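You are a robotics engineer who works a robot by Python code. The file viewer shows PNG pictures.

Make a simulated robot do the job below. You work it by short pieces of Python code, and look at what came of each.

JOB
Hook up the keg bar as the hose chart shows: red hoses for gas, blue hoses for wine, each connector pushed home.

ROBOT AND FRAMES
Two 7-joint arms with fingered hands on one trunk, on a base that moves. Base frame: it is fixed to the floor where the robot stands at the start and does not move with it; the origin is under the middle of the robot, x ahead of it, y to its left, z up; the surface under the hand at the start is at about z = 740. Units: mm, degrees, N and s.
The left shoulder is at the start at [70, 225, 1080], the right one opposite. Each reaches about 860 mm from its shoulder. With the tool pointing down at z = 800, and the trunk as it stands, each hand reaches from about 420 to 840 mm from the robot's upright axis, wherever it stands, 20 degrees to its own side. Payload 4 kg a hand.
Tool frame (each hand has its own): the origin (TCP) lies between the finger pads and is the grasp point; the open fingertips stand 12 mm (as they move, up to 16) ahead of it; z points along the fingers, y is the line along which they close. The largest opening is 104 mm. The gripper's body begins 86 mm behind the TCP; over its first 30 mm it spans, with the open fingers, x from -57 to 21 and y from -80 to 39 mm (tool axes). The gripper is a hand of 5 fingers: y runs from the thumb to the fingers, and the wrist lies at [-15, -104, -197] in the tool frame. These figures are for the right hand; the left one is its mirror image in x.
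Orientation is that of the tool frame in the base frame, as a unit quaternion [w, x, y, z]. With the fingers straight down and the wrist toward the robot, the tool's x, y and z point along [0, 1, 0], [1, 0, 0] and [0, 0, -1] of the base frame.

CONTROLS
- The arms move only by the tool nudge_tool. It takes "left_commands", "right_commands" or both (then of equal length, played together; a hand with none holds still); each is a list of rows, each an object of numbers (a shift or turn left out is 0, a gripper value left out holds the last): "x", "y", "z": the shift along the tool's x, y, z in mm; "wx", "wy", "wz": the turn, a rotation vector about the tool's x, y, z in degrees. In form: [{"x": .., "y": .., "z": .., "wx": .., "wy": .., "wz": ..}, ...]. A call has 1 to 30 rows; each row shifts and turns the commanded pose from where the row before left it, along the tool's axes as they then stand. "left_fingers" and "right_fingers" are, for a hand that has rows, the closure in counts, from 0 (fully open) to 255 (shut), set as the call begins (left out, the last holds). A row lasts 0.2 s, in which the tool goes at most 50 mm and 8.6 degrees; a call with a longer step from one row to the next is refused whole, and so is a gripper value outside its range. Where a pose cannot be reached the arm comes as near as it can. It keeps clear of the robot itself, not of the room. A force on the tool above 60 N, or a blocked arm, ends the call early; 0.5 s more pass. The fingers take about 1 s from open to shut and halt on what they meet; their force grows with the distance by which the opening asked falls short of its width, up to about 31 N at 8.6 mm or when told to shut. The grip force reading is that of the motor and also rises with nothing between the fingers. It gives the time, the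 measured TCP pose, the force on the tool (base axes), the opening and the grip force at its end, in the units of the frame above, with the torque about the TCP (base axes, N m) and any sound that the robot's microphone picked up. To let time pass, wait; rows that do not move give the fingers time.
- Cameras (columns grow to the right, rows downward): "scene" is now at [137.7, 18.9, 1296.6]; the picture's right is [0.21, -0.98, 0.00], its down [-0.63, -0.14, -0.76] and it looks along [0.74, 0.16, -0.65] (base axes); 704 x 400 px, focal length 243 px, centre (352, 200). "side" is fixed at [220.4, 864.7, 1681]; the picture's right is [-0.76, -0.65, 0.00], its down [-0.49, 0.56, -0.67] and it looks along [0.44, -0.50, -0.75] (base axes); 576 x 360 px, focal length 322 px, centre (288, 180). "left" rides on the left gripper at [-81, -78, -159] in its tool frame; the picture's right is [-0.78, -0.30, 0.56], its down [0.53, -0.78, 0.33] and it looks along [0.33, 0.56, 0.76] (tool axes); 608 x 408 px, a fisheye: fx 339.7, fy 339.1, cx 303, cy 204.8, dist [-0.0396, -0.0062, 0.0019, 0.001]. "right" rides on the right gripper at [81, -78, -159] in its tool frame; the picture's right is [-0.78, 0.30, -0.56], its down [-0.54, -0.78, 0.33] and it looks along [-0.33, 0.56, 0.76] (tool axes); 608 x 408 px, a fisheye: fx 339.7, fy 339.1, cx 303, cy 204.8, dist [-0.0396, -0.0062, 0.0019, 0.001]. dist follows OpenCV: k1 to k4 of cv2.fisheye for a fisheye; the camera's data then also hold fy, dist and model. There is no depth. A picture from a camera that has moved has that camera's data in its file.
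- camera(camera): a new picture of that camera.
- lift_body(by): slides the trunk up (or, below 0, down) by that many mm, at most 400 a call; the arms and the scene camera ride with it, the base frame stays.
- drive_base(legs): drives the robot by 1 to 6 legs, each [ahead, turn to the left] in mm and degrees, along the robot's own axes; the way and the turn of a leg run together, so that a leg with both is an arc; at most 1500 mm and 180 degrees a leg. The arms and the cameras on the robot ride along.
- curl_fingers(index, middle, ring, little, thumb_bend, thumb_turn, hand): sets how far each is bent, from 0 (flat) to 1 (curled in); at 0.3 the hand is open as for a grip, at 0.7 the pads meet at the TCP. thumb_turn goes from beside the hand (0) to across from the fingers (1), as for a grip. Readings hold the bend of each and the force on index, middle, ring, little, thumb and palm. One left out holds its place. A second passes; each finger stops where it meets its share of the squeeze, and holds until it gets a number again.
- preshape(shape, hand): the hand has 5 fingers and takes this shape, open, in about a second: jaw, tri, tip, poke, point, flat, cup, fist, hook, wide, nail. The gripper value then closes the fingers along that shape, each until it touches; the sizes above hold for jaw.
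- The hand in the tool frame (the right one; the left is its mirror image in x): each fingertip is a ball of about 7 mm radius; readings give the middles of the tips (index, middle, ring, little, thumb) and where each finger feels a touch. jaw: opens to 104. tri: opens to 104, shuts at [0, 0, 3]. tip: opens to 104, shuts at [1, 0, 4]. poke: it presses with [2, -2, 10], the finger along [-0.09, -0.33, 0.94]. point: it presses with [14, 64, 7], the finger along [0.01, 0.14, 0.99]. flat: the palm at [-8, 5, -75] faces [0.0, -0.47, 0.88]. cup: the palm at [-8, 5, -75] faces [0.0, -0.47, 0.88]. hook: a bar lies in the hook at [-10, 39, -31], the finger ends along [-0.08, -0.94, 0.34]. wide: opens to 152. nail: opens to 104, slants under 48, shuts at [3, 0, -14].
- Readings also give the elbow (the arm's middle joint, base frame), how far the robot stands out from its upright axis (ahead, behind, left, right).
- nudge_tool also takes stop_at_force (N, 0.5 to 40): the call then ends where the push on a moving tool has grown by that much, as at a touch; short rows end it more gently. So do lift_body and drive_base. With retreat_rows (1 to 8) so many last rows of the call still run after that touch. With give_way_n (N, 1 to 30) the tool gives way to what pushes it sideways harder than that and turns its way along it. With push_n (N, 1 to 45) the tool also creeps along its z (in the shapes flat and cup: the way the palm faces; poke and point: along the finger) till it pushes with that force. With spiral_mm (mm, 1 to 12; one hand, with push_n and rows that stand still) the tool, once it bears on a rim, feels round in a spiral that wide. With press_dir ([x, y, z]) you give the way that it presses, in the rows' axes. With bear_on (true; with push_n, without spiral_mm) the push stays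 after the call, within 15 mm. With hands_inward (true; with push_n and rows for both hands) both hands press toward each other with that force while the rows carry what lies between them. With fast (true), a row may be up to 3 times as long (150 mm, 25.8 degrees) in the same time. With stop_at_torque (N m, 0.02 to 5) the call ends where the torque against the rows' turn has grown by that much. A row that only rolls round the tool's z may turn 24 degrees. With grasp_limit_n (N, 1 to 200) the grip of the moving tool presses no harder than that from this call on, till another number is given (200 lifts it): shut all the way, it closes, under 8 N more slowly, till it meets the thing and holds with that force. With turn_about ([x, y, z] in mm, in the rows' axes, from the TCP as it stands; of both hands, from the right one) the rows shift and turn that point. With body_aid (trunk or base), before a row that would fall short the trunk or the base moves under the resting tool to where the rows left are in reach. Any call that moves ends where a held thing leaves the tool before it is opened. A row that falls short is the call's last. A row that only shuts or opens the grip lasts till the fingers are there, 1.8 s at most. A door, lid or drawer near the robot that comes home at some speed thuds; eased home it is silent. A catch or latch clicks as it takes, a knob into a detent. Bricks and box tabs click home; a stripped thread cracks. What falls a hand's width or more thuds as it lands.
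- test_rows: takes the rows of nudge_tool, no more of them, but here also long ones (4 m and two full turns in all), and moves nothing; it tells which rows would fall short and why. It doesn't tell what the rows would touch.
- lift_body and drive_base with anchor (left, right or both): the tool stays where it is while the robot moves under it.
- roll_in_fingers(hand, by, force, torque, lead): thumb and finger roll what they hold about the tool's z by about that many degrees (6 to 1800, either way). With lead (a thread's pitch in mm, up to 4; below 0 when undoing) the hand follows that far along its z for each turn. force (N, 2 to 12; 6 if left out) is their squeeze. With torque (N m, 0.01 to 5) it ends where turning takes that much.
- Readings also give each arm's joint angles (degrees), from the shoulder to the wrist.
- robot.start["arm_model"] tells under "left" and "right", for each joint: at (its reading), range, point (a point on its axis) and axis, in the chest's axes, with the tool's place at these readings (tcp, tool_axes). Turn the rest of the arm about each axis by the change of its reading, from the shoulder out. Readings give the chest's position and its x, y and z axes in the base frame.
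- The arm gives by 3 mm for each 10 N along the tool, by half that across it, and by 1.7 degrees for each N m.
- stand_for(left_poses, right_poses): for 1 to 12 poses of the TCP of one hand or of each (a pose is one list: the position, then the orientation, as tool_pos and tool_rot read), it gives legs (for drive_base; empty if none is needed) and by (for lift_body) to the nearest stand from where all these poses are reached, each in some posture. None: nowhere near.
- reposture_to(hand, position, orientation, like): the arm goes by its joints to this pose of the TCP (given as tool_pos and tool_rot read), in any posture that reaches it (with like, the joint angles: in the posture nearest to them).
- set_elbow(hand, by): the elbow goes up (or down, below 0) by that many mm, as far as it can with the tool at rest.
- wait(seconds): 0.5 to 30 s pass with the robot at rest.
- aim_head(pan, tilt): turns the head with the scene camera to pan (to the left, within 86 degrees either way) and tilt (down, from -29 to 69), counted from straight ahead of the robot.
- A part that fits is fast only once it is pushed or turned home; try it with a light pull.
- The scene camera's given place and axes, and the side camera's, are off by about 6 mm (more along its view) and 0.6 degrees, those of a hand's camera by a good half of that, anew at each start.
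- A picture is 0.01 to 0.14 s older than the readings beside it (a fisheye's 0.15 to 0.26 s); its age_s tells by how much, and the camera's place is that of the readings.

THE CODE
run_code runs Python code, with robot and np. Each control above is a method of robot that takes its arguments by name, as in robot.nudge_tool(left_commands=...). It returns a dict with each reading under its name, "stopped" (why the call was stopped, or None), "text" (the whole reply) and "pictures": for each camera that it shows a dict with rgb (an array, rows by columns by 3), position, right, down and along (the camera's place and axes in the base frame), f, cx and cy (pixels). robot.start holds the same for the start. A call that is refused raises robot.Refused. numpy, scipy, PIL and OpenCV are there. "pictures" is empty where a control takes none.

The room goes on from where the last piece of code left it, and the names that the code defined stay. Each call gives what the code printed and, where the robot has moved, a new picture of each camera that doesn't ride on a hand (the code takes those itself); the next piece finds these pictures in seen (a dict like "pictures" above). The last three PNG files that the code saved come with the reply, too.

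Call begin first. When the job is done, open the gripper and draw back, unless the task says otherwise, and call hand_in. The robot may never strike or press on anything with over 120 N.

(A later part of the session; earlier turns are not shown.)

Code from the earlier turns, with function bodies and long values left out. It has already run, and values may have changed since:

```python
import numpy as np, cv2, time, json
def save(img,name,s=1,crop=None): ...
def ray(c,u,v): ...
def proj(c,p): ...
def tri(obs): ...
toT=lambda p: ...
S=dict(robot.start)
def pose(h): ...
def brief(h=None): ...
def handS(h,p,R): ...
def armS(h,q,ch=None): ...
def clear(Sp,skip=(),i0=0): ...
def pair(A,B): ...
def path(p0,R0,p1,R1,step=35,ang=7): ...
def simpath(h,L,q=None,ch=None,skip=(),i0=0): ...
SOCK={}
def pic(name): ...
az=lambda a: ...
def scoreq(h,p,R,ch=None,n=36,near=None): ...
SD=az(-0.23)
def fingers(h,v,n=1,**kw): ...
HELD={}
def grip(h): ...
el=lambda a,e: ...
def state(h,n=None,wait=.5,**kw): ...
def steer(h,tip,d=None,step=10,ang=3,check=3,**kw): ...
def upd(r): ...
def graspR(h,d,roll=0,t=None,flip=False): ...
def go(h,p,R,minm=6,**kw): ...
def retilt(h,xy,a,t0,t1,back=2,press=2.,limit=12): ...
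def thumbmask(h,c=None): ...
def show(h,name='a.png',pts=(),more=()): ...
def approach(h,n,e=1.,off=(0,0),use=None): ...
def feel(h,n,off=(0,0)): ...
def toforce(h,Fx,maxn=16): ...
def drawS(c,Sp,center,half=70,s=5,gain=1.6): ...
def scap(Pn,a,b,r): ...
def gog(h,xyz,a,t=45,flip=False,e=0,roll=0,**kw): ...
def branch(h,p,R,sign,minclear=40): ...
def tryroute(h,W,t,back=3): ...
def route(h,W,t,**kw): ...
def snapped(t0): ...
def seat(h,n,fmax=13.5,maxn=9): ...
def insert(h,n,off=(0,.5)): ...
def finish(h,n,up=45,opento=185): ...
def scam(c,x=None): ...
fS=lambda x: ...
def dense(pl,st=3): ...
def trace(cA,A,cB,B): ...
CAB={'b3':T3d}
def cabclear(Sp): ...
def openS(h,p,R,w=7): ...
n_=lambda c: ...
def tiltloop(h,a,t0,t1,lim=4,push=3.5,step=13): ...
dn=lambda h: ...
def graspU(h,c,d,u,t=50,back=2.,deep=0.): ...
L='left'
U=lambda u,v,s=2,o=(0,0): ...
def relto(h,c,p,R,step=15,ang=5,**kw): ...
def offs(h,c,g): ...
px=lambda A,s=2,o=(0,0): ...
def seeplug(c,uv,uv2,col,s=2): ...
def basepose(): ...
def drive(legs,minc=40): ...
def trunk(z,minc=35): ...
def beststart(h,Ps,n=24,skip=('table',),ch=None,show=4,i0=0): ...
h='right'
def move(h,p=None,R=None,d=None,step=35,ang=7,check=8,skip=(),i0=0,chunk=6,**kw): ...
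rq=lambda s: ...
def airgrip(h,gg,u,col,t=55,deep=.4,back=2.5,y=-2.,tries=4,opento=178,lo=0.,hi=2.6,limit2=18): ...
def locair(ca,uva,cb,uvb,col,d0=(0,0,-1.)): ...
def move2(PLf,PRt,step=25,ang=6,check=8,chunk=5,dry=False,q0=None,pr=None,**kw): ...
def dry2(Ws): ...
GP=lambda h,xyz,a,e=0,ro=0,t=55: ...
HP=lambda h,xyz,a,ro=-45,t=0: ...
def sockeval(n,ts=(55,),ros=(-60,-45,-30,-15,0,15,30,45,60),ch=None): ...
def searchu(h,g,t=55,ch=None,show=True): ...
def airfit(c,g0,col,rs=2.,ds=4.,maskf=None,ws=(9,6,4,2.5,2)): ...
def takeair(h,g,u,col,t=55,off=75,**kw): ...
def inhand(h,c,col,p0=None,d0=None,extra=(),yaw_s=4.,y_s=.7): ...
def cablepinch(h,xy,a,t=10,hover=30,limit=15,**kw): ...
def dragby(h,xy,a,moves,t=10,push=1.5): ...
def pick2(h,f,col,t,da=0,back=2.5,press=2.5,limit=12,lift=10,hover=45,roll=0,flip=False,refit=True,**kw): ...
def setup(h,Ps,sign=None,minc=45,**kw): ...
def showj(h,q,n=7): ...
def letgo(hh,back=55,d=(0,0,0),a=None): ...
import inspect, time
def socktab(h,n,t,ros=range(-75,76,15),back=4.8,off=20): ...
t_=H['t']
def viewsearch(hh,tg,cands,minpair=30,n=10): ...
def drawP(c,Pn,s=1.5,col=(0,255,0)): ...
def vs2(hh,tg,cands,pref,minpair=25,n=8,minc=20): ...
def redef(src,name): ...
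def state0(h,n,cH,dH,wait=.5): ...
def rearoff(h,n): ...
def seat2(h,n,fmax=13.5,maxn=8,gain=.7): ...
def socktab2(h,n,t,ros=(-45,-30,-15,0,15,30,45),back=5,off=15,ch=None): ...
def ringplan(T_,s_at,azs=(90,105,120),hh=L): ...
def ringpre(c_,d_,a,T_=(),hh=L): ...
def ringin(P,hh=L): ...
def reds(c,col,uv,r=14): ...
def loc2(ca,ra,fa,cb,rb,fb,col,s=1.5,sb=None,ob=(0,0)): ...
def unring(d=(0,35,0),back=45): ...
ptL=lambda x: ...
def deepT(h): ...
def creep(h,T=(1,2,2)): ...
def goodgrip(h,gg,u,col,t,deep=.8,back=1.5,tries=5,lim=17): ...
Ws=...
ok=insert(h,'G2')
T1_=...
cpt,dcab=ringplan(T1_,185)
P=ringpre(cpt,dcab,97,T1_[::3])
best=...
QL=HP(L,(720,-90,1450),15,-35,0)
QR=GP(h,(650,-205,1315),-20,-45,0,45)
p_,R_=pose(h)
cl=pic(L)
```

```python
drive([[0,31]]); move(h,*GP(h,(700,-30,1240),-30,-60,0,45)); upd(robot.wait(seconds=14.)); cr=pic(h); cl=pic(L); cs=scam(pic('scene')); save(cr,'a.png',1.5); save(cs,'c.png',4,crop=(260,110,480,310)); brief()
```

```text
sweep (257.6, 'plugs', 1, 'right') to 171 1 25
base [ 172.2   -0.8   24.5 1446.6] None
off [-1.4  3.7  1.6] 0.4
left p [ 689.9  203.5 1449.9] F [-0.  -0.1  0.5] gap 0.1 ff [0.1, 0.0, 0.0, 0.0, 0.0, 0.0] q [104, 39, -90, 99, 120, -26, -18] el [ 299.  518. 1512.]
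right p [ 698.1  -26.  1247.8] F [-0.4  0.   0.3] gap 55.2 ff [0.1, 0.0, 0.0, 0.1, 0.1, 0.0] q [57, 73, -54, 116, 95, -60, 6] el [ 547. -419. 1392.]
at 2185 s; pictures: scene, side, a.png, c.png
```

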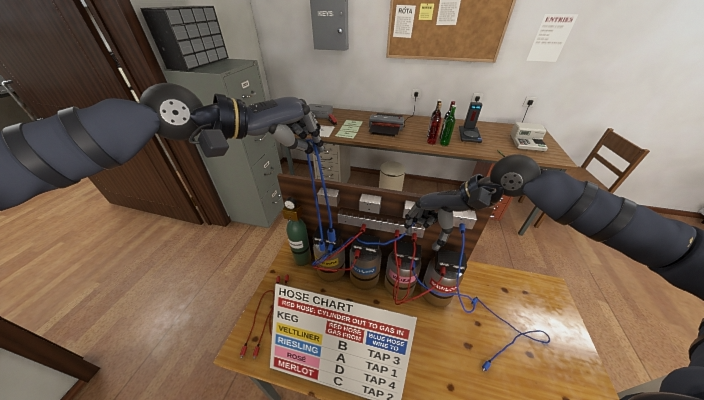

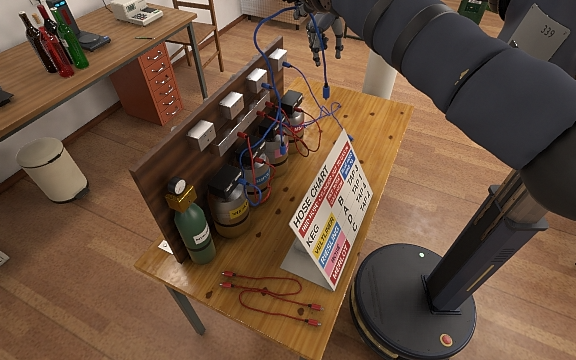

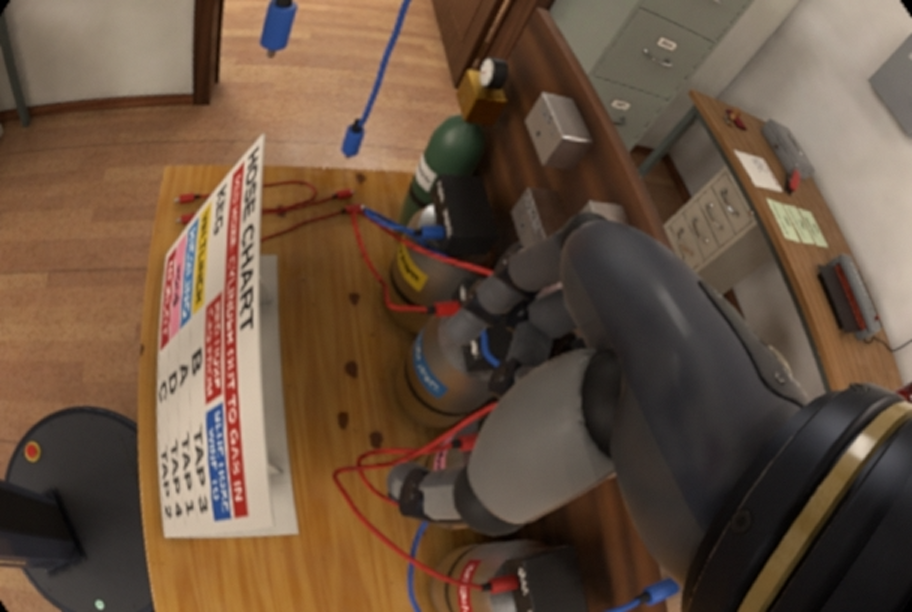

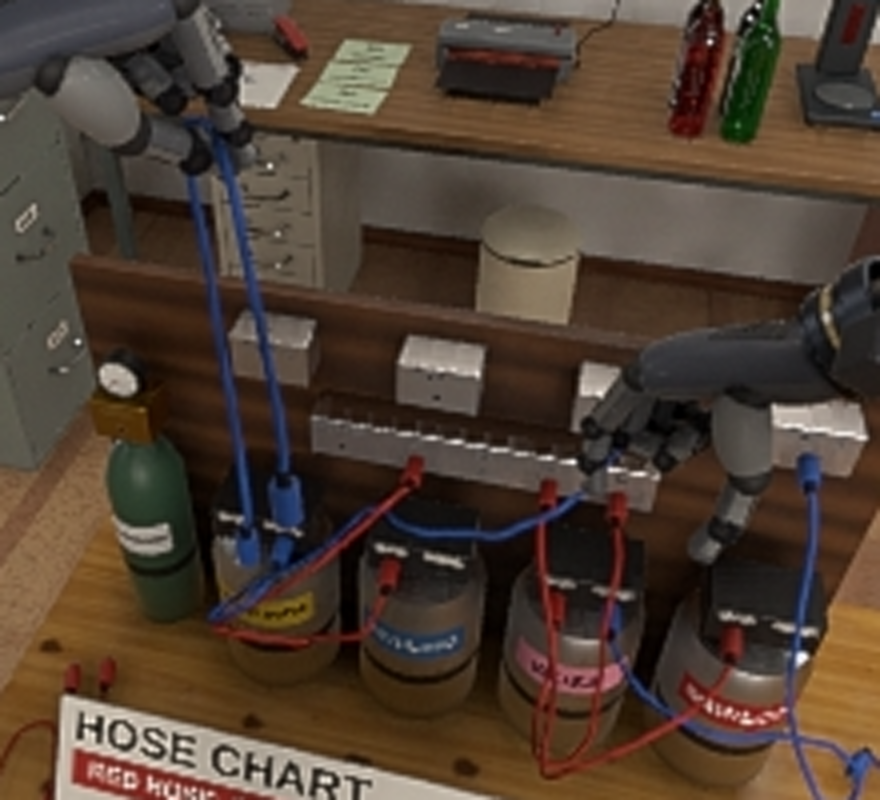

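```python
g=loc2(cr,(356,130),(349,152),cs,(247,538),(248,560),'b',1.5,4,(260,110)); ps,_=tri([(cr,*U(279,25,1.5)),(cs,*U(286,500,4,(260,110)))]); print('short',ps)
CAB['tmp']=np.linspace(ps,ps+[10,5,180],15); o=searchu(h,g,t=50); socktab2(h,'T1',50,ros=(-30,-15,0,15)); del CAB['tmp']
```

```text
tri [ 704.8  228.5 1129.3] [ 0.   0.1 -1. ] fit [ 705.   229.6 1130.4] az 92 el -85 0.17 33
short [ 630.8  167.5 1277.4]
39 u az -30 el -2 pair,clear,score,cab (132, 109, 45, 60, [55, 30, -63, 74, 103, -48, -3])
39 u az -15 el -1 pair,clear,score,cab (135, 94, 45, 80, [58, 22, -61, 58, 111, -64, -23])
39 u az -45 el -3 pair,clear,score,cab (128, 121, 45, 39, [53, 35, -67, 86, 84, -34, 26])
33 u az 0 el -0 pair,clear,score,cab (138, 78, 34, 98, [64, 11, -58, 37, 110, -81, -40])
31 u az -60 el -4 pair,clear,score,cab (125, 128, 45, 17, [38, 31, -50, 96, 50, -43, 54])
26 u az -120 el -4 pair,clear,score,cab (115, 130, 28, 17, [24, 5, -45, 104, -23, -86, 113])
T1 50 -30 (21.0, 'taps', 2) cab tmp 93 17 score 43
T1 50 -15 (21.0, 'taps', 2) cab tmp 65 17 score 41
T1 50 0 (21.0, 'taps', 2) cab tmp 53 17 score 37
T1 50 15 (21.0, 'taps', 2) cab tmp 62 17 score 29
at 2185 s; pictures: none, as the robot has not moved
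```

```python
ok=takeair(h,g,az(-28),'b',t=50,deep=.7); print(ok); brief()
Ws=[(HP(L,(680,270,1390),40,-35,0),GP(h,(760,245,1140),-10,-55,-15,50)),(HP(L,(665,345,1320),35,-35,0),GP(h,(825,275,1130),0,-15,-10,50)),(HP(L,(675,365,1300),30,-35,0),GP(h,(858,280,1119),0,0,-10,50))]
dry2(Ws)
```

```text
near [ 707.   234.2 1133.5] [ 0.4  0.1 -0.9] 0.79 31
Traceback (most recent call last):
  File "code344", line 1, in <module>
    ok=takeair(h,g,az(-28),'b',t=50,deep=.7); print(ok); brief()
Exception: fit doubtful
at 2194 s; pictures: scene, side, a.png
```

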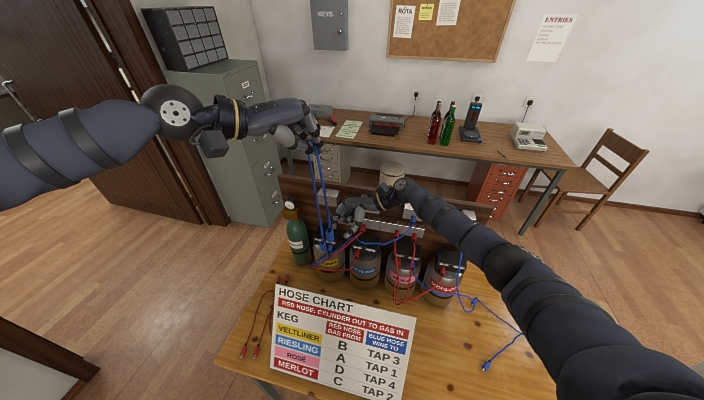

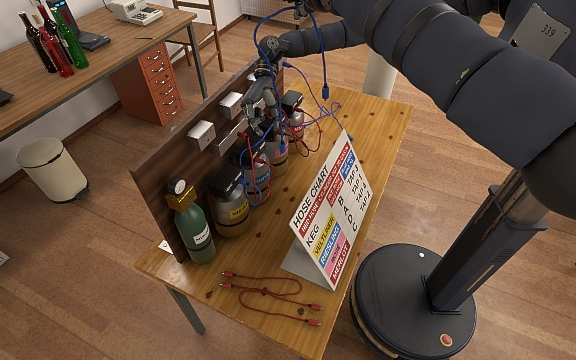

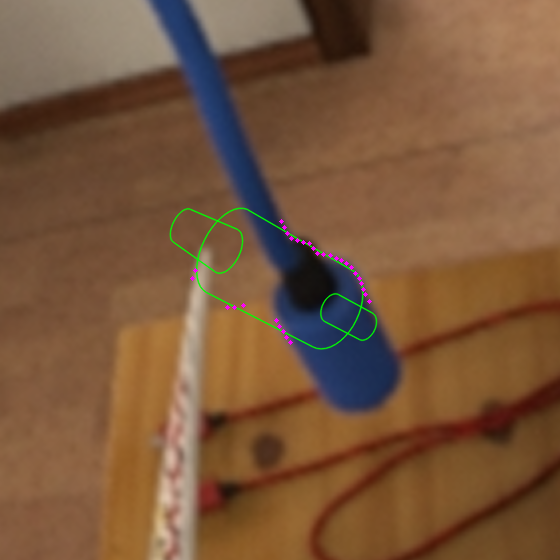

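```python
def blob(c,col,p,r=45):
    uv=np.array(proj(c,p)); w=15.4*340/np.linalg.norm(p-c['position']); a=cv2.GaussianBlur(c['rgb'].astype(np.float32),(0,0),.8); s=a.sum(2)+30
    m=((a[...,0]-np.maximum(a[...,1],a[...,2])*1.25)/s>.17) if col=='r' else ((a[...,2]-a[...,0])/s>.12)
    k=max(3,int(w*.5)|1); m=cv2.morphologyEx(m.astype(np.uint8),cv2.MORPH_OPEN,cv2.getStructuringElement(cv2.MORPH_ELLIPSE,(k,k)))
    n,lab,st,ce=cv2.connectedComponentsWithStats(m); o=[(np.linalg.norm(ce[i]-uv),i) for i in range(1,n) if .45*w*w<st[i,4]<3*w*w]
    if not o or min(o)[0]>r: return None
    return ce[min(o)[1]]
def snap(c,g,col,**kw):
    u=blob(c,col,g[0])
    if u is None: return g[:2]
    o_,d_=ray(c,*u); return o_+d_*((g[0]-o_)@d_),g[1]
redef(inspect.getsource(takeair).replace("g1=airfit(c1,g[:2],col,rs=3,ds=15,ws=(14,9,6,4,2.5,2))","g1=airfit(c1,snap(c1,g,col),col,rs=3,ds=15,ws=(10,7,5,3,2.5,2))").replace("g2=airfit(c2,g1[:2],col,rs=3,ds=6)","g2=airfit(c2,snap(c2,g1,col),col,rs=3,ds=6)"),'takeair')
c1=pic(h); u=blob(c1,'b',g[0]); p,e=tri([(c1,*u),(cr,*proj(cr,g[0]))]); print(u,p,e); g=airfit(c1,(p,g[1]),'b',rs=3,ds=15); print(g[:3],len(g[3]))
if g[2]<.4: ok=takeair(h,g,az(-28),'b',t=50,deep=.7); print(ok); brief()
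Ws=[(HP(L,(680,270,1390),40,-35,0),GP(h,(760,245,1140),-10,-55,-15,50)),(HP(L,(665,345,1320),35,-35,0),GP(h,(825,275,1130),0,-15,-10,50)),(HP(L,(675,365,1300),30,-35,0),GP(h,(858,280,1119),0,0,-10,50))]
dry2(Ws)
```

```text
[210.  243.9] [ 711.7  249.2 1106.5] [3.7, 3.7]
(array([ 712. ,  248.4, 1105.9]), array([ 0. , -0.1, -1. ]), 0.1289451823986691) 57
near [ 710.8  243.1 1103.4] [ 0.1 -0.1 -1. ] 0.1 47
tri [ 714.3  236.8 1113.5] [0.4, 0.4] shift [ 3.5 -6.3 10.1]
   0.12 63 {'t': 53.5, 'yaw': 0.4, 'ahead': -6.7, 'deep': 7.6, 'y': -3.5}
   0.21 60 {'t': 53.6, 'yaw': 1.0, 'ahead': 0.8, 'deep': 2.5, 'y': -2.3}
   0.21 60 {'t': 53.7, 'yaw': 1.7, 'ahead': 0.7, 'deep': 0.8, 'y': -1.9}
inhand n 39 rms 0.16 b 0.35 t 54.3 yaw 1.2 ahead -9.9 deep 5.3 az -151.6 el -89.5 gap 8.7
right t 2209.7 gap 8.7 [10.4, 0.1, 0.0, 0.0, 10.6, 0.0] tips [[3.2, 9.4, 4.1], [-8.4, -2.0, -58.6], [0.4, -11.7, 2.7]] touch [[1.0, 5.1, 4.0], None, None, None, [-0.3, -7.7, 1.6]]
   refused 3.82
   0.2 62 {'t': 54.1, 'yaw': 2.3, 'ahead': -8.1, 'deep': 2.2, 'y': -5.6}
   0.2 62 {'t': 50.3, 'yaw': -0.2, 'ahead': 0.7, 'deep': 0.3, 'y': -2.4}
inhand n 38 rms 0.24 b 0.39 t 51.1 yaw -0.6 ahead -2.4 deep 1.0 az 155.6 el -89.2 gap 10.8
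right t 2218.8 gap 10.8 [10.5, 0.0, 0.0, 0.0, 10.6, 0.0] tips [[0.6, 8.8, 3.9], [-7.5, -1.6, -57.9], [0.5, -16.3, 2.3]] touch [[1.5, 4.6, 4.7], None, None, None, [0.1, -10.6, 1.9]]
   creep [(0.54, np.float64(0.7), np.float64(-2.7), 9.3, 15.0, 35), (0.57, np.float64(0.7), np.float64(-2.9), 9.3, 15.0, 36), (0.52, np.float64(0.7), np.float64(-2.9), 9.3, 15.4, 35)]
   d0 0.57 drift -0.02
True
left p [ 691.1  203.2 1451.2] F [-0.5  0.  -0.6] gap 0.1 ff [0.0, 0.0, 0.0, 0.1, 0.1, 0.0] q [104, 39, -90, 99, 119, -26, -18] el [ 302.  521. 1510.]
right p [ 716.8  235.5 1123.9] F [ 0.1 -0.7  0.8] gap 9.3 ff [15.4, 0.0, 0.0, 0.1, 15.4, 0.1] q [56, 25, -62, 67, 100, -53, -4] el [ 617. -182. 1284.]
True (91.0, 'taps', 7, 'right') pair 99 {'left': 33, 'right': 49} {'left': [87, 45, -78, 93, 131, -38, -45], 'right': [65, 27, -73, 80, 68, -45, 7]} dist 258
True (78.6, 'taps', 7, 'right') pair 105 {'left': 23, 'right': 45} {'left': [75, 48, -71, 83, 141, -52, -67], 'right': [66, 22, -81, 76, 33, -35, 1]} dist 252
True (54.4, 'taps', 2, 'right') pair 128 {'left': 21, 'right': 41} {'left': [74, 43, -70, 71, 143, -63, -75], 'right': [59, 18, -77, 71, 7, -31, 7]} dist 266
at 2224 s; pictures: scene, side, a.png
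```

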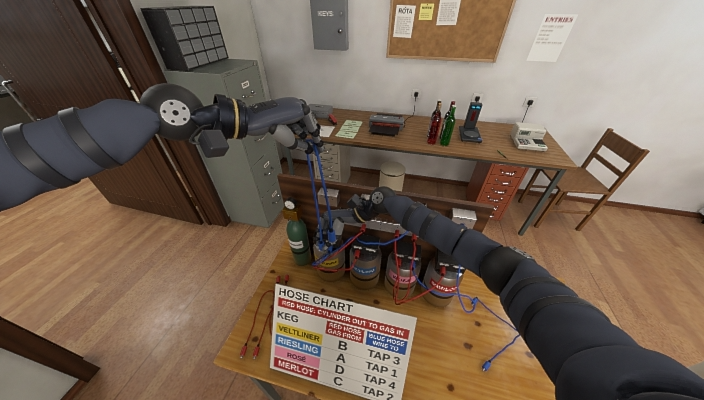

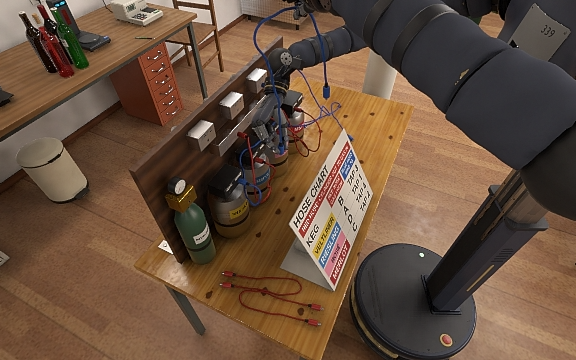

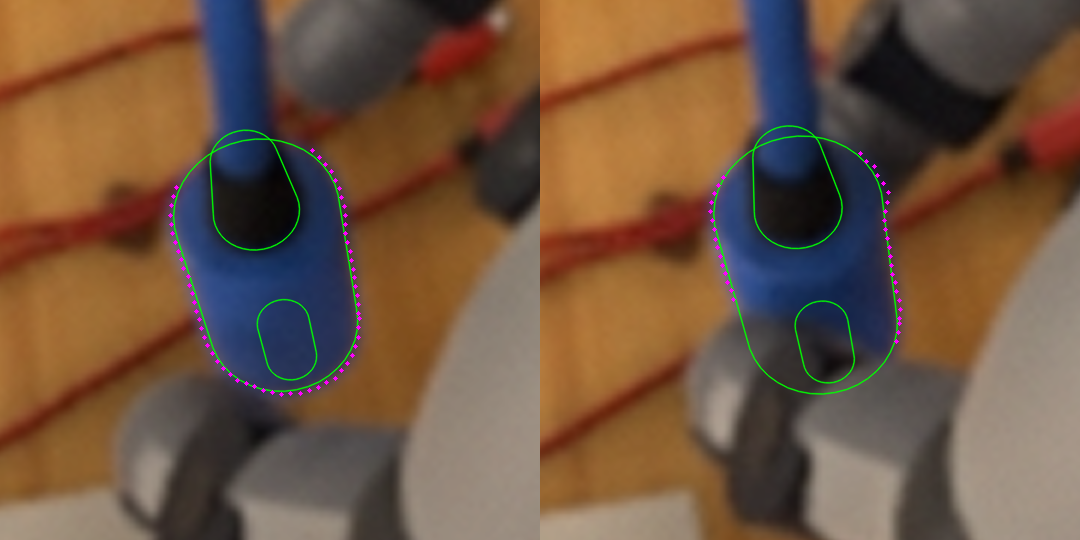

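```python
redef(inspect.getsource(goodgrip).replace("if not(-1.5<dp<2.2) or","if not(-1.5<dp<2.2) or H['ahead']<.3 or").replace("deep+=.5 if dp<.5 else -.5;","deep+=(.5 if dp<0 else -.5 if dp>1.6 else 0) if H['ahead']>-1 else 0;"),'goodgrip')
gg=(HELD[h]['p'].copy(),HELD[h]['dw'].copy()); fingers(h,178,5); upd(robot.wait(seconds=2))
ok=goodgrip(h,gg,az(-28),'b',50,deep=.6,back=3); print(ok)
```

```text
0.2 63 {'t': 50.9, 'yaw': 0.6, 'ahead': -2.9, 'deep': 0.8, 'y': -3.4}
   0.18 61 {'t': 50.9, 'yaw': 0.7, 'ahead': 1.8, 'deep': 0.7, 'y': -2.6}
inhand n 31 rms 0.17 b 0.43 t 50.6 yaw 0.1 ahead 2.8 deep 1.1 az 90.4 el -89.3 gap 9.6
right t 2233.6 gap 9.6 [11.9, 0.1, 0.1, 0.0, 11.9, 0.0] tips [[2.3, 12.1, 3.5], [-8.8, -1.7, -57.6], [0.2, -13.1, 3.0]] touch [[2.3, 6.6, 3.3], None, None, None, [0.0, -7.6, 3.0]]
   creep [(-0.55, np.float64(0.8), np.float64(3.5), 9.2, 17.0, 28), (0.28, np.float64(0.2), np.float64(2.8), 7.8, 16.8, 29), (0.26, np.float64(0.2), np.float64(2.8), 7.8, 16.7, 29)]
   d0 0.18 drift 0.81
   0.21 60 {'t': 50.8, 'yaw': 0.7, 'ahead': 3.5, 'deep': 0.1, 'y': -1.6}
inhand n 30 rms 0.18 b 0.46 t 51.4 yaw -0.3 ahead 3.0 deep 0.2 az 138.7 el -88.9 gap 10.7
right t 2247.1 gap 10.7 [11.0, 0.0, 0.1, 0.1, 11.1, 0.0] tips [[1.7, 11.8, 4.2], [-8.0, -3.1, -59.0], [0.3, -12.1, 2.8]] touch [[2.0, 7.8, 3.2], None, None, None, [0.8, -7.6, 3.3]]
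   creep [(-3.14, np.float64(-2.7), np.float64(-1.8), 8.9, 17.1, 25), (-2.08, np.float64(-0.1), np.float64(1.4), 9.2, 16.7, 31), (-1.09, np.float64(0.8), np.float64(2.6), 9.2, 16.5, 29)]
   d0 -0.60 drift 2.05
   0.27 60 {'t': 50.7, 'yaw': 0.3, 'ahead': 4.1, 'deep': -0.3, 'y': -1.1}
inhand n 32 rms 0.15 b 0.50 t 50.6 yaw -1.2 ahead 3.1 deep 0.7 az -145.3 el -89.3 gap 6.7
right t 2260.8 gap 6.7 [12.2, 0.0, 0.0, 0.0, 12.3, 0.0] tips [[0.9, 10.2, 4.5], [-9.6, -1.6, -57.6], [-0.3, -15.3, 3.2]] touch [[1.3, 4.7, 3.7], None, None, None, [0.5, -10.0, 3.9]]
   creep [(0.52, np.float64(0.8), np.float64(2.9), 6.7, 12.1, 31), (0.5, np.float64(0.7), np.float64(2.8), 6.7, 12.2, 31), (0.51, np.float64(0.7), np.float64(2.6), 6.7, 12.2, 31)]
   d0 0.45 drift -0.01
True
at 2266 s; pictures: scene, side, a.png
```

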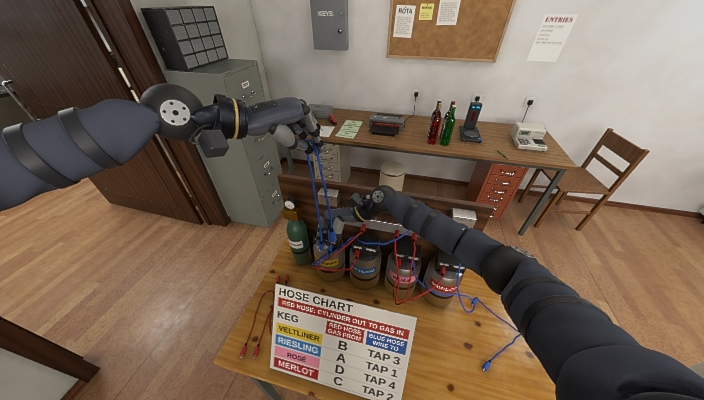

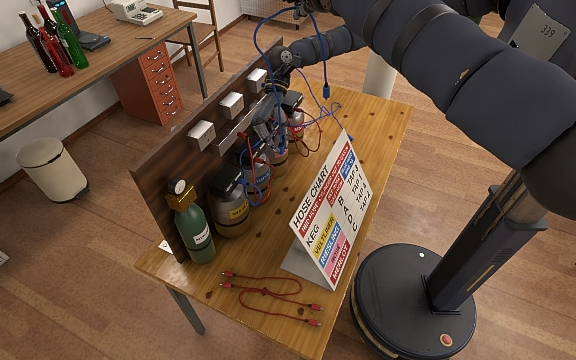

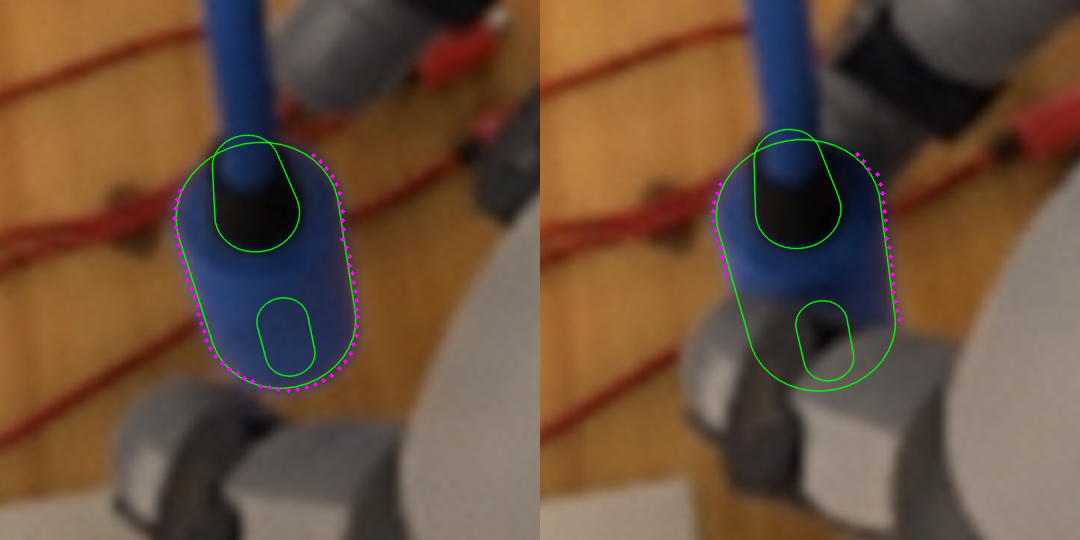

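```python
def go2(Ws,step=22):
    for a_,b_ in Ws:
        move2(a_,b_,step=step); H=state(h,wait=0); print('   deepT %.2f'%deepT(h),toT(S[h+'_force']),S[h+'_finger forces'][0])
        if S[h+'_finger_gap']<4 or abs(deepT(h))>2.5 or len(H['E'])<12: show(h); raise Exception('grip doubtful')
go2(Ws); H=state(h,'T1'); show(h,pts=[SOCK['T1']]); save(H['cam'],'b.png',1.5)
```

```text
L [ 679.  268. 1390.] [87, 45, -77, 94, 130, -38, -43] 0.1 R [ 759.  246. 1146.] [66, 27, -73, 80, 68, -45, 7] 6.9
inhand n 32 rms 0.19 b 0.38 t 51.2 yaw -0.3 ahead 1.5 deep 1.1 az -9.6 el -56.1 gap 6.9
   deepT 0.31 [-0.2 -0.5 -1.5] 12.1
L [ 665.  346. 1318.] [74, 48, -70, 82, 140, -52, -67] 0.1 R [ 821.  276. 1132.] [66, 21, -81, 76, 32, -36, 1] 6.9
inhand n 31 rms 0.24 b 0.39 t 52.7 yaw 2.2 ahead 1.1 deep 1.4 az 2.6 el -17.3 gap 6.9
   deepT 0.56 [-0.6 -0.4  0.2] 12.0
L [ 676.  367. 1300.] [73, 43, -69, 70, 142, -63, -75] 0.1 R [ 852.  279. 1122.] [59, 19, -77, 71, 8, -31, 6] 6.9
inhand n 31 rms 0.14 b 0.15 t 51.8 yaw 0.7 ahead 1.1 deep 1.3 az 0.8 el -2.1 gap 6.9
   deepT 0.54 [-0.7 -0.4  0.1] 12.0
inhand n 32 rms 0.15 b 0.08 t 51.9 yaw 1.5 ahead 0.7 deep 1.4 az 1.7 el -2.0 gap 6.9
   tip-sock: along -29.8 left -3.6 up 2.5 reloc [ 0.4 -0.7  0.6] ['IN', 'G1', 'OUT'] F [ 0.3 -0.8 -0.5] ff 12.0
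at 2274 s; pictures: scene, side, a.png, b.png
```

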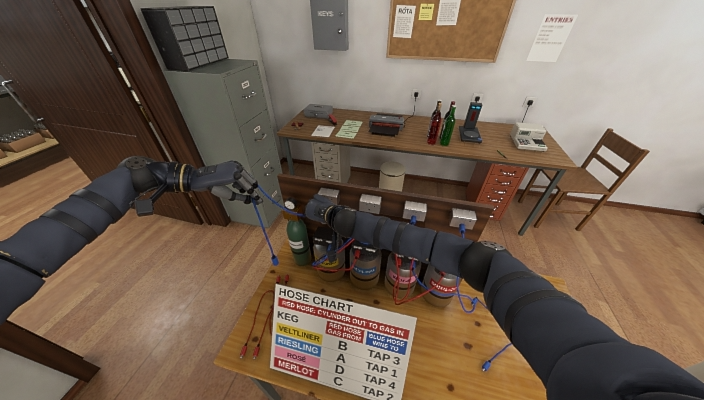

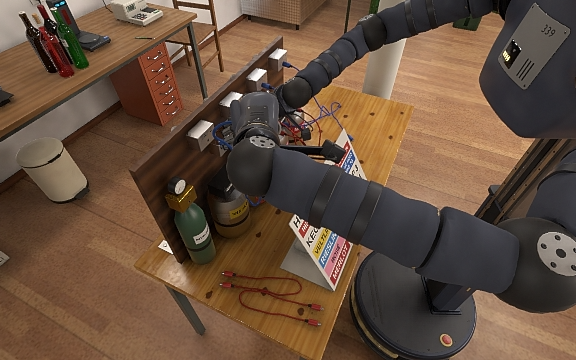

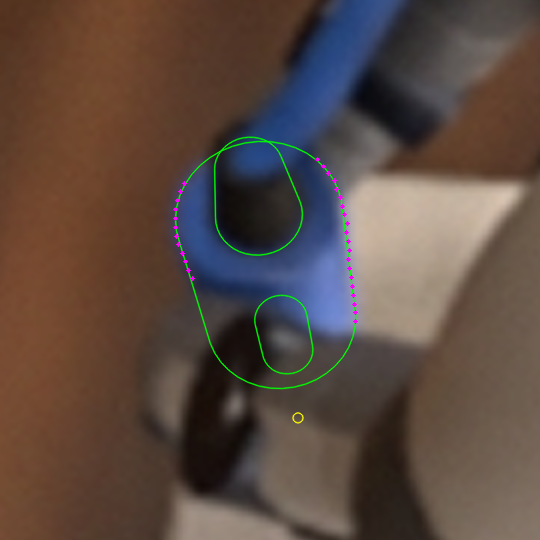

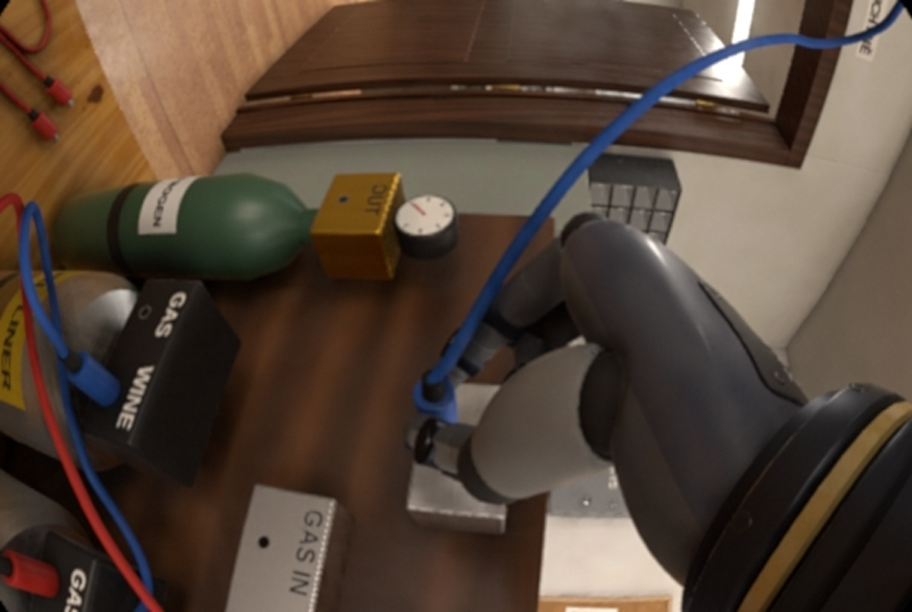

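```python
move(L,d=(15,0,-70)); fingers(h,255,2,grasp_limit_n=19); H=state(h,'T1'); print(deepT(h))
steer(h,SOCK['T1']-13*SD,el(-.23,1)); H=state(h,'T1'); ok=insert(h,'T1'); grip(h)
```

```text
inhand n 30 rms 0.19 b 0.18 t 50.8 yaw 2.1 ahead 1.6 deep 1.4 az 2.1 el -0.8 gap 5.7
   tip-sock: along -28.8 left -3.9 up 3.4 reloc [-0.1 -0.6  0.5] ['IN', 'G1', 'OUT'] F [-1.   0.1  0.2] ff 18.9
0.8923443427931481
inhand n 31 rms 0.17 b 0.20 t 52.5 yaw 1.9 ahead 2.0 deep 1.4 az 0.1 el -0.5 gap 5.7
   tip-sock: along -13.2 left -0.4 up -2.2 reloc [ 0.3 -0.5  1.1] ['IN', 'G1', 'OUT'] F [ 0.3 -0.1 -1.3] ff 18.5
inhand n 29 rms 0.18 b 0.22 t 52.5 yaw 1.1 ahead 1.6 deep 0.7 az -0.8 el -0.6 gap 5.7
   tip-sock: along -3.7 left 1.0 up 1.2 reloc [ 0.3 -0.6  1.5] ['IN', 'G1', 'OUT'] F [ 0.  -0.7  0. ] ff 19.9
   clearance at home (16.4, 'taps', 2)
   feel: stopped in row 10 (r [-1.4  0.6  0.2]
inhand n 31 rms 0.16 b 0.18 t 51.6 yaw 2.0 ahead 1.8 deep 0.9 az -0.0 el 0.6 gap 5.4
   tip-sock: along 2.3 left 2.5 up -0.2 reloc [ 0.3 -0.5  1.1] ['IN', 'G1', 'OUT'] F [-0.4 -0.1 -0.2] ff 19.1
   rear left 1.3 up -0.0 depth 2.3 fw 3.5
inhand n 30 rms 0.24 b 0.25 t 53.3 yaw 2.3 ahead 1.6 deep 0.7 az 0.7 el -1.2 gap 5.4
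   tip-sock: along 2.6 left 2.3 up -0.0 reloc [0.3 0.  0.9] ['IN', 'G1', 'OUT'] F [-4.8  0.7 -1. ] ff 19.9
   rear left 0.7 up 1.2 depth 2.6 fw 3.5
inhand n 31 rms 0.20 b 0.12 t 51.9 yaw 2.9 ahead 1.0 deep 0.5 az 1.0 el 0.2 gap 5.5
   tip-sock: along 3.4 left 3.2 up -0.1 reloc [ 0.4 -0.6  1.6] ['IN', 'G1', 'OUT'] F [-7.   0.7 -0.6] ff 19.7
   rear left 1.4 up 0.2 depth 3.4 fw 3.4
inhand n 32 rms 0.22 b 0.16 t 52.1 yaw 3.7 ahead -0.4 deep 0.3 az 2.0 el 0.3 gap 5.3
   tip-sock: along 3.2 left 3.2 up -0.2 reloc [-0.2  0.2  1. ] ['IN', 'G1', 'OUT'] F [-9.6  0.4  0.1] ff 20.2
   rear left 0.7 up 0.2 depth 3.2 fw 2.4
inhand n 31 rms 0.18 b 0.18 t 52.1 yaw 2.7 ahead -0.7 deep 0.4 az 1.0 el -0.1 gap 5.4
   tip-sock: along 4.1 left 2.3 up -0.1 reloc [-0.  -0.1  1.4] ['IN', 'G1', 'OUT'] F [-12.    1.2   0.3] ff 20.8
   rear left 0.5 up 0.4 depth 4.1 fw 1.6
  >> 2292.8 ['heard: snap']
inhand n 31 rms 0.27 b 0.06 t 53.2 yaw 4.0 ahead -0.5 deep 0.6 az 2.5 el -0.9 gap 5.3
   tip-sock: along 7.7 left 2.2 up -0.1 reloc [ 0.1 -0.5  1.5] ['IN', 'G1', 'OUT'] F [-11.5   1.3  -0.9] ff 20.6
snapped True
right t 2293.3 gap 5.3 [20.6, 0.0, 0.0, 0.1, 20.7, 0.0] tips [[0.2, 9.2, 4.9], [-9.6, -1.6, -57.6], [0.4, -15.0, 3.3]] touch [[1.0, 4.8, 3.9], None, None, None, [1.4, -10.5, 3.4]]
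at 2293 s; pictures: scene, side, a.png
```

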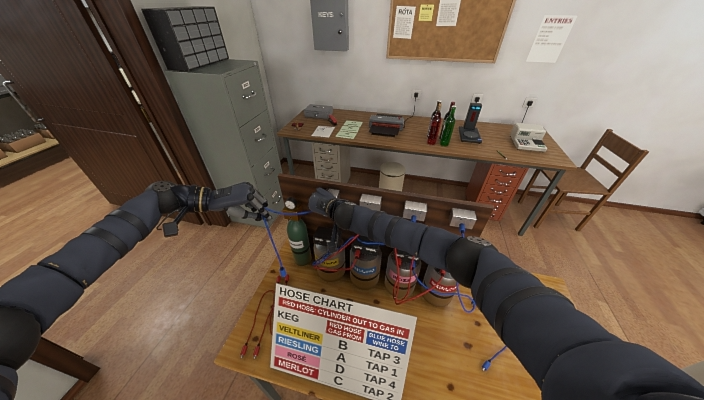

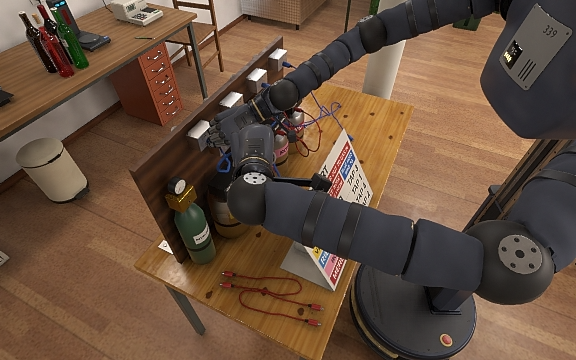

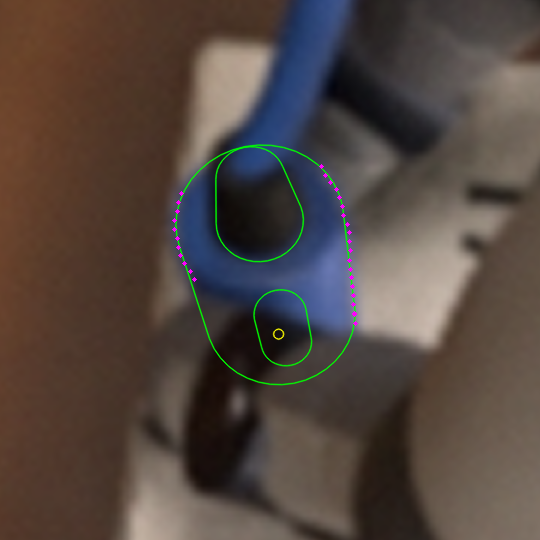

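```python
finish(h,'T1',up=40); move(h,*GP(h,(790,190,1190),0,-20,-10,50),i0=2); move(h,*GP(h,(730,-40,1240),-30,-55,0,45))
Q=HP(L,(750,190,1290),35,-35,0); print(simpath(L,path(*pose(L),*Q))); move(L,*Q,step=10); upd(robot.wait(seconds=10)); cr=pic(h); cl=pic(L); cs=scam(pic('scene')); save(cr,'a.png',1.5); save(cl,'b.png',1.5); print(toT(S['left_force']))
```

```text
inhand n 26 rms 0.21 b 0.35 t 51.2 yaw 3.7 ahead 1.6 deep 1.1 az 1.2 el 1.3 gap 4.9
   tip-sock: along 8.3 left 0.6 up 0.3 reloc [-0.6  0.4  0.8] ['IN', 'G1', 'OUT'] F [ 3.1  0.1 -0.1] ff 20.4
pull test [3.1 0.6 0.4] 8.3
off [ 2.6 -2.3  3.1] 0.1
{'ok': True, 'clear': (181.3, 'cyl', 1), 'self': 182, 'pair': 169, 'margin': 25, 'q': array([ 76.1,  26.4, -77.2,  77.6, 129.4, -36.7, -56.9])}
[0.6 0.2 0.5]
at 2326 s; pictures: scene, side, a.png, b.png
```

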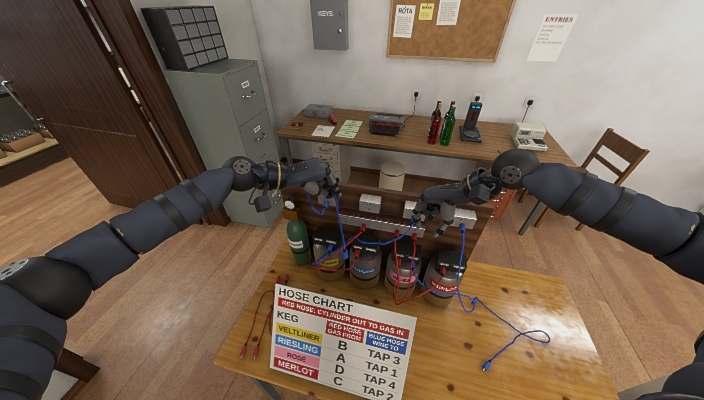

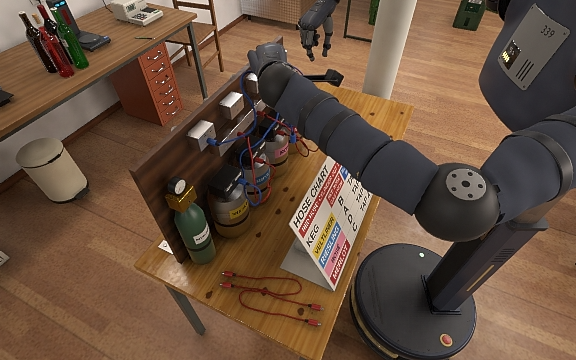

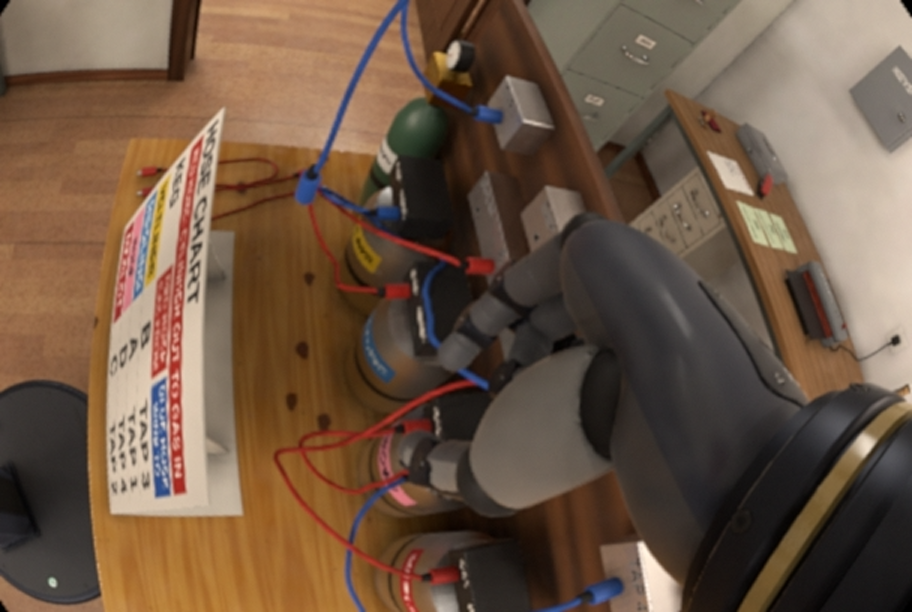

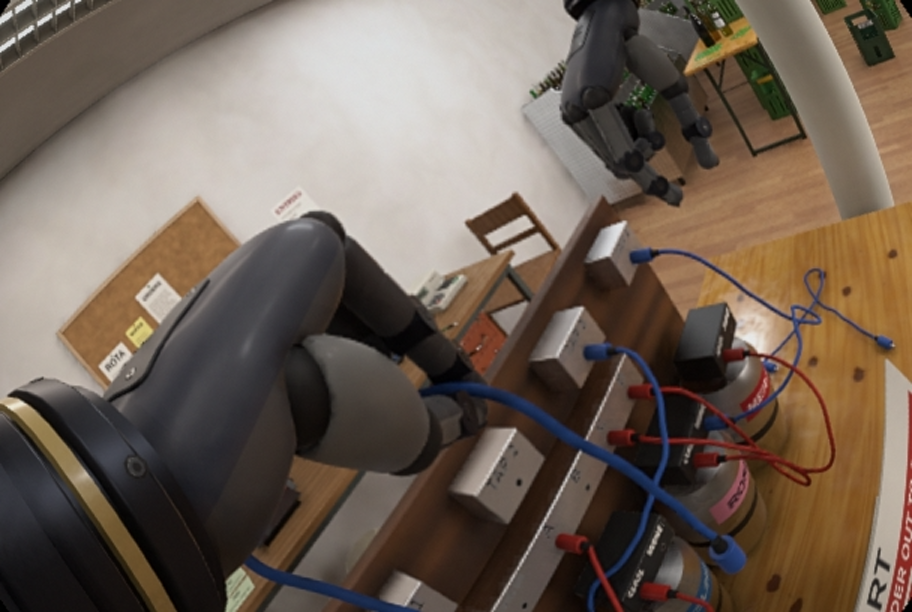

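```python
g=loc2(cr,(312,178),(303,198),cl,(722,548),(734,562),'b'); o=searchu(h,g,t=42)
redef(inspect.getsource(socktab2).replace("clear(A,('plugs',),i0=2),clear(A2,('plugs',),i0=2)","clear(A,i0=2),clear(A2,i0=2)"),'socktab2')
for t in(36,44): socktab2(h,'W2',t,ros=(0,10,20,30),back=3)
RLn=lambda a,ro=-35,t=0:graspR(L,az(a),ro,t=t)
for xyz,a,ro in[((745,200,1060),35,-35),((745,200,1060),35,-50),((740,200,1050),10,-50),((750,195,1075),20,-40)]:
    QL=(np.array(xyz,float),RLn(a,ro)); A=armS(h,scoreq(h,*GP(h,(810,106,965),0,0,18,42),n=18)[1]); sc_,q=scoreq(L,*QL,n=18); print(xyz,a,ro,round(sc_),clear(handS(L,*QL)),None if q is None else round(pair(armS(L,q)[:-3],A[:-3])),round(np.linalg.norm(np.array(xyz)-(833,106,961))))
```

```text
tri [ 710.1  167.8 1105.6] [-0.1 -0.  -1. ] fit [ 710.4  169.2 1106.8] az -132 el -85 0.2 36
39 u az -30 el -1 pair,clear,score,cab (73, 85, 45, 70, [50, 32, -56, 69, 107, -59, -5])
39 u az -45 el 0 pair,clear,score,cab (83, 103, 45, 69, [46, 39, -59, 84, 95, -43, 17])
39 u az -60 el 1 pair,clear,score,cab (91, 111, 45, 74, [45, 44, -63, 96, 68, -33, 53])
38 u az -75 el 3 pair,clear,score,cab (99, 110, 39, 84, [48, 46, -72, 105, 31, -36, 98])
37 u az -15 el -2 pair,clear,score,cab (64, 56, 38, 74, [55, 23, -55, 51, 110, -77, -21])
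32 u az -90 el 4 pair,clear,score,cab (104, 109, 33, 93, [34, 39, -57, 111, 13, -55, 108])
W2 36 0 (7.7, 'plugs', 2) cab b1 0 7 score 45
W2 36 10 (3.7, 'plugs', 2) cab b1 -5 7 score 45
W2 36 20 (0.7, 'plugs', 3) cab b1 1 7 score 45
W2 36 30 (-6.0, 'plugs', 3) cab r2 -3 3 score 45
W2 44 0 (-3.6, 'chart', 18) cab b1 2 7 score 45
W2 44 10 (4.1, 'plugs', 2) cab b1 -2 7 score 45
W2 44 20 (-0.0, 'plugs', 3) cab r2 2 3 score 45
W2 44 30 (-4.3, 'plugs', 3) cab r2 -4 3 score 45
(745, 200, 1060) 35 -35 40 (86.5, 'chart', 11) 37 162
(745, 200, 1060) 35 -50 36 (55.8, 'chart', 17) 40 162
(740, 200, 1050) 10 -50 -99 (64.8, 'chart', 18) None 159
(750, 195, 1075) 20 -40 -99 (79.1, 'plugs', 8) None 167
at 2326 s; pictures: none, as the robot has not moved
```

```python
ok=takeair(h,g,az(-42),'b',t=37,deep=.7,back=3); print(ok); brief(); t_=HELD[h]['t']
Ws=[((np.array([755,190,1225.]),RLn(35)),GP(h,(735,135,1075),-10,-50,-15,t_)),((np.array([750,190,1110.]),RLn(35,-40)),GP(h,(775,110,1010),0,-15,0,t_)),((np.array([752,186,1050.]),RLn(35,-45)),GP(h,(803,106,972),0,0,3,t_))]
dry2(Ws+[((np.array([762,186,1040.]),RLn(35,-45)),GP(h,(833,106,961),0,1,3,t_))])
```

```text
near [ 706.5  164.8 1104.9] [-0.1 -0.1 -1. ] 0.13 62
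tri [ 712.1  157.3 1115.7] [1.7, 1.7] shift [ 5.6 -7.4 10.8]
Traceback (most recent call last):
  File "code351", line 1, in <module>
    ok=takeair(h,g,az(-42),'b',t=37,deep=.7,back=3); print(ok); brief(); t_=HELD[h]['t']
Exception: views disagree
at 2334 s; pictures: scene, side, a.png
```

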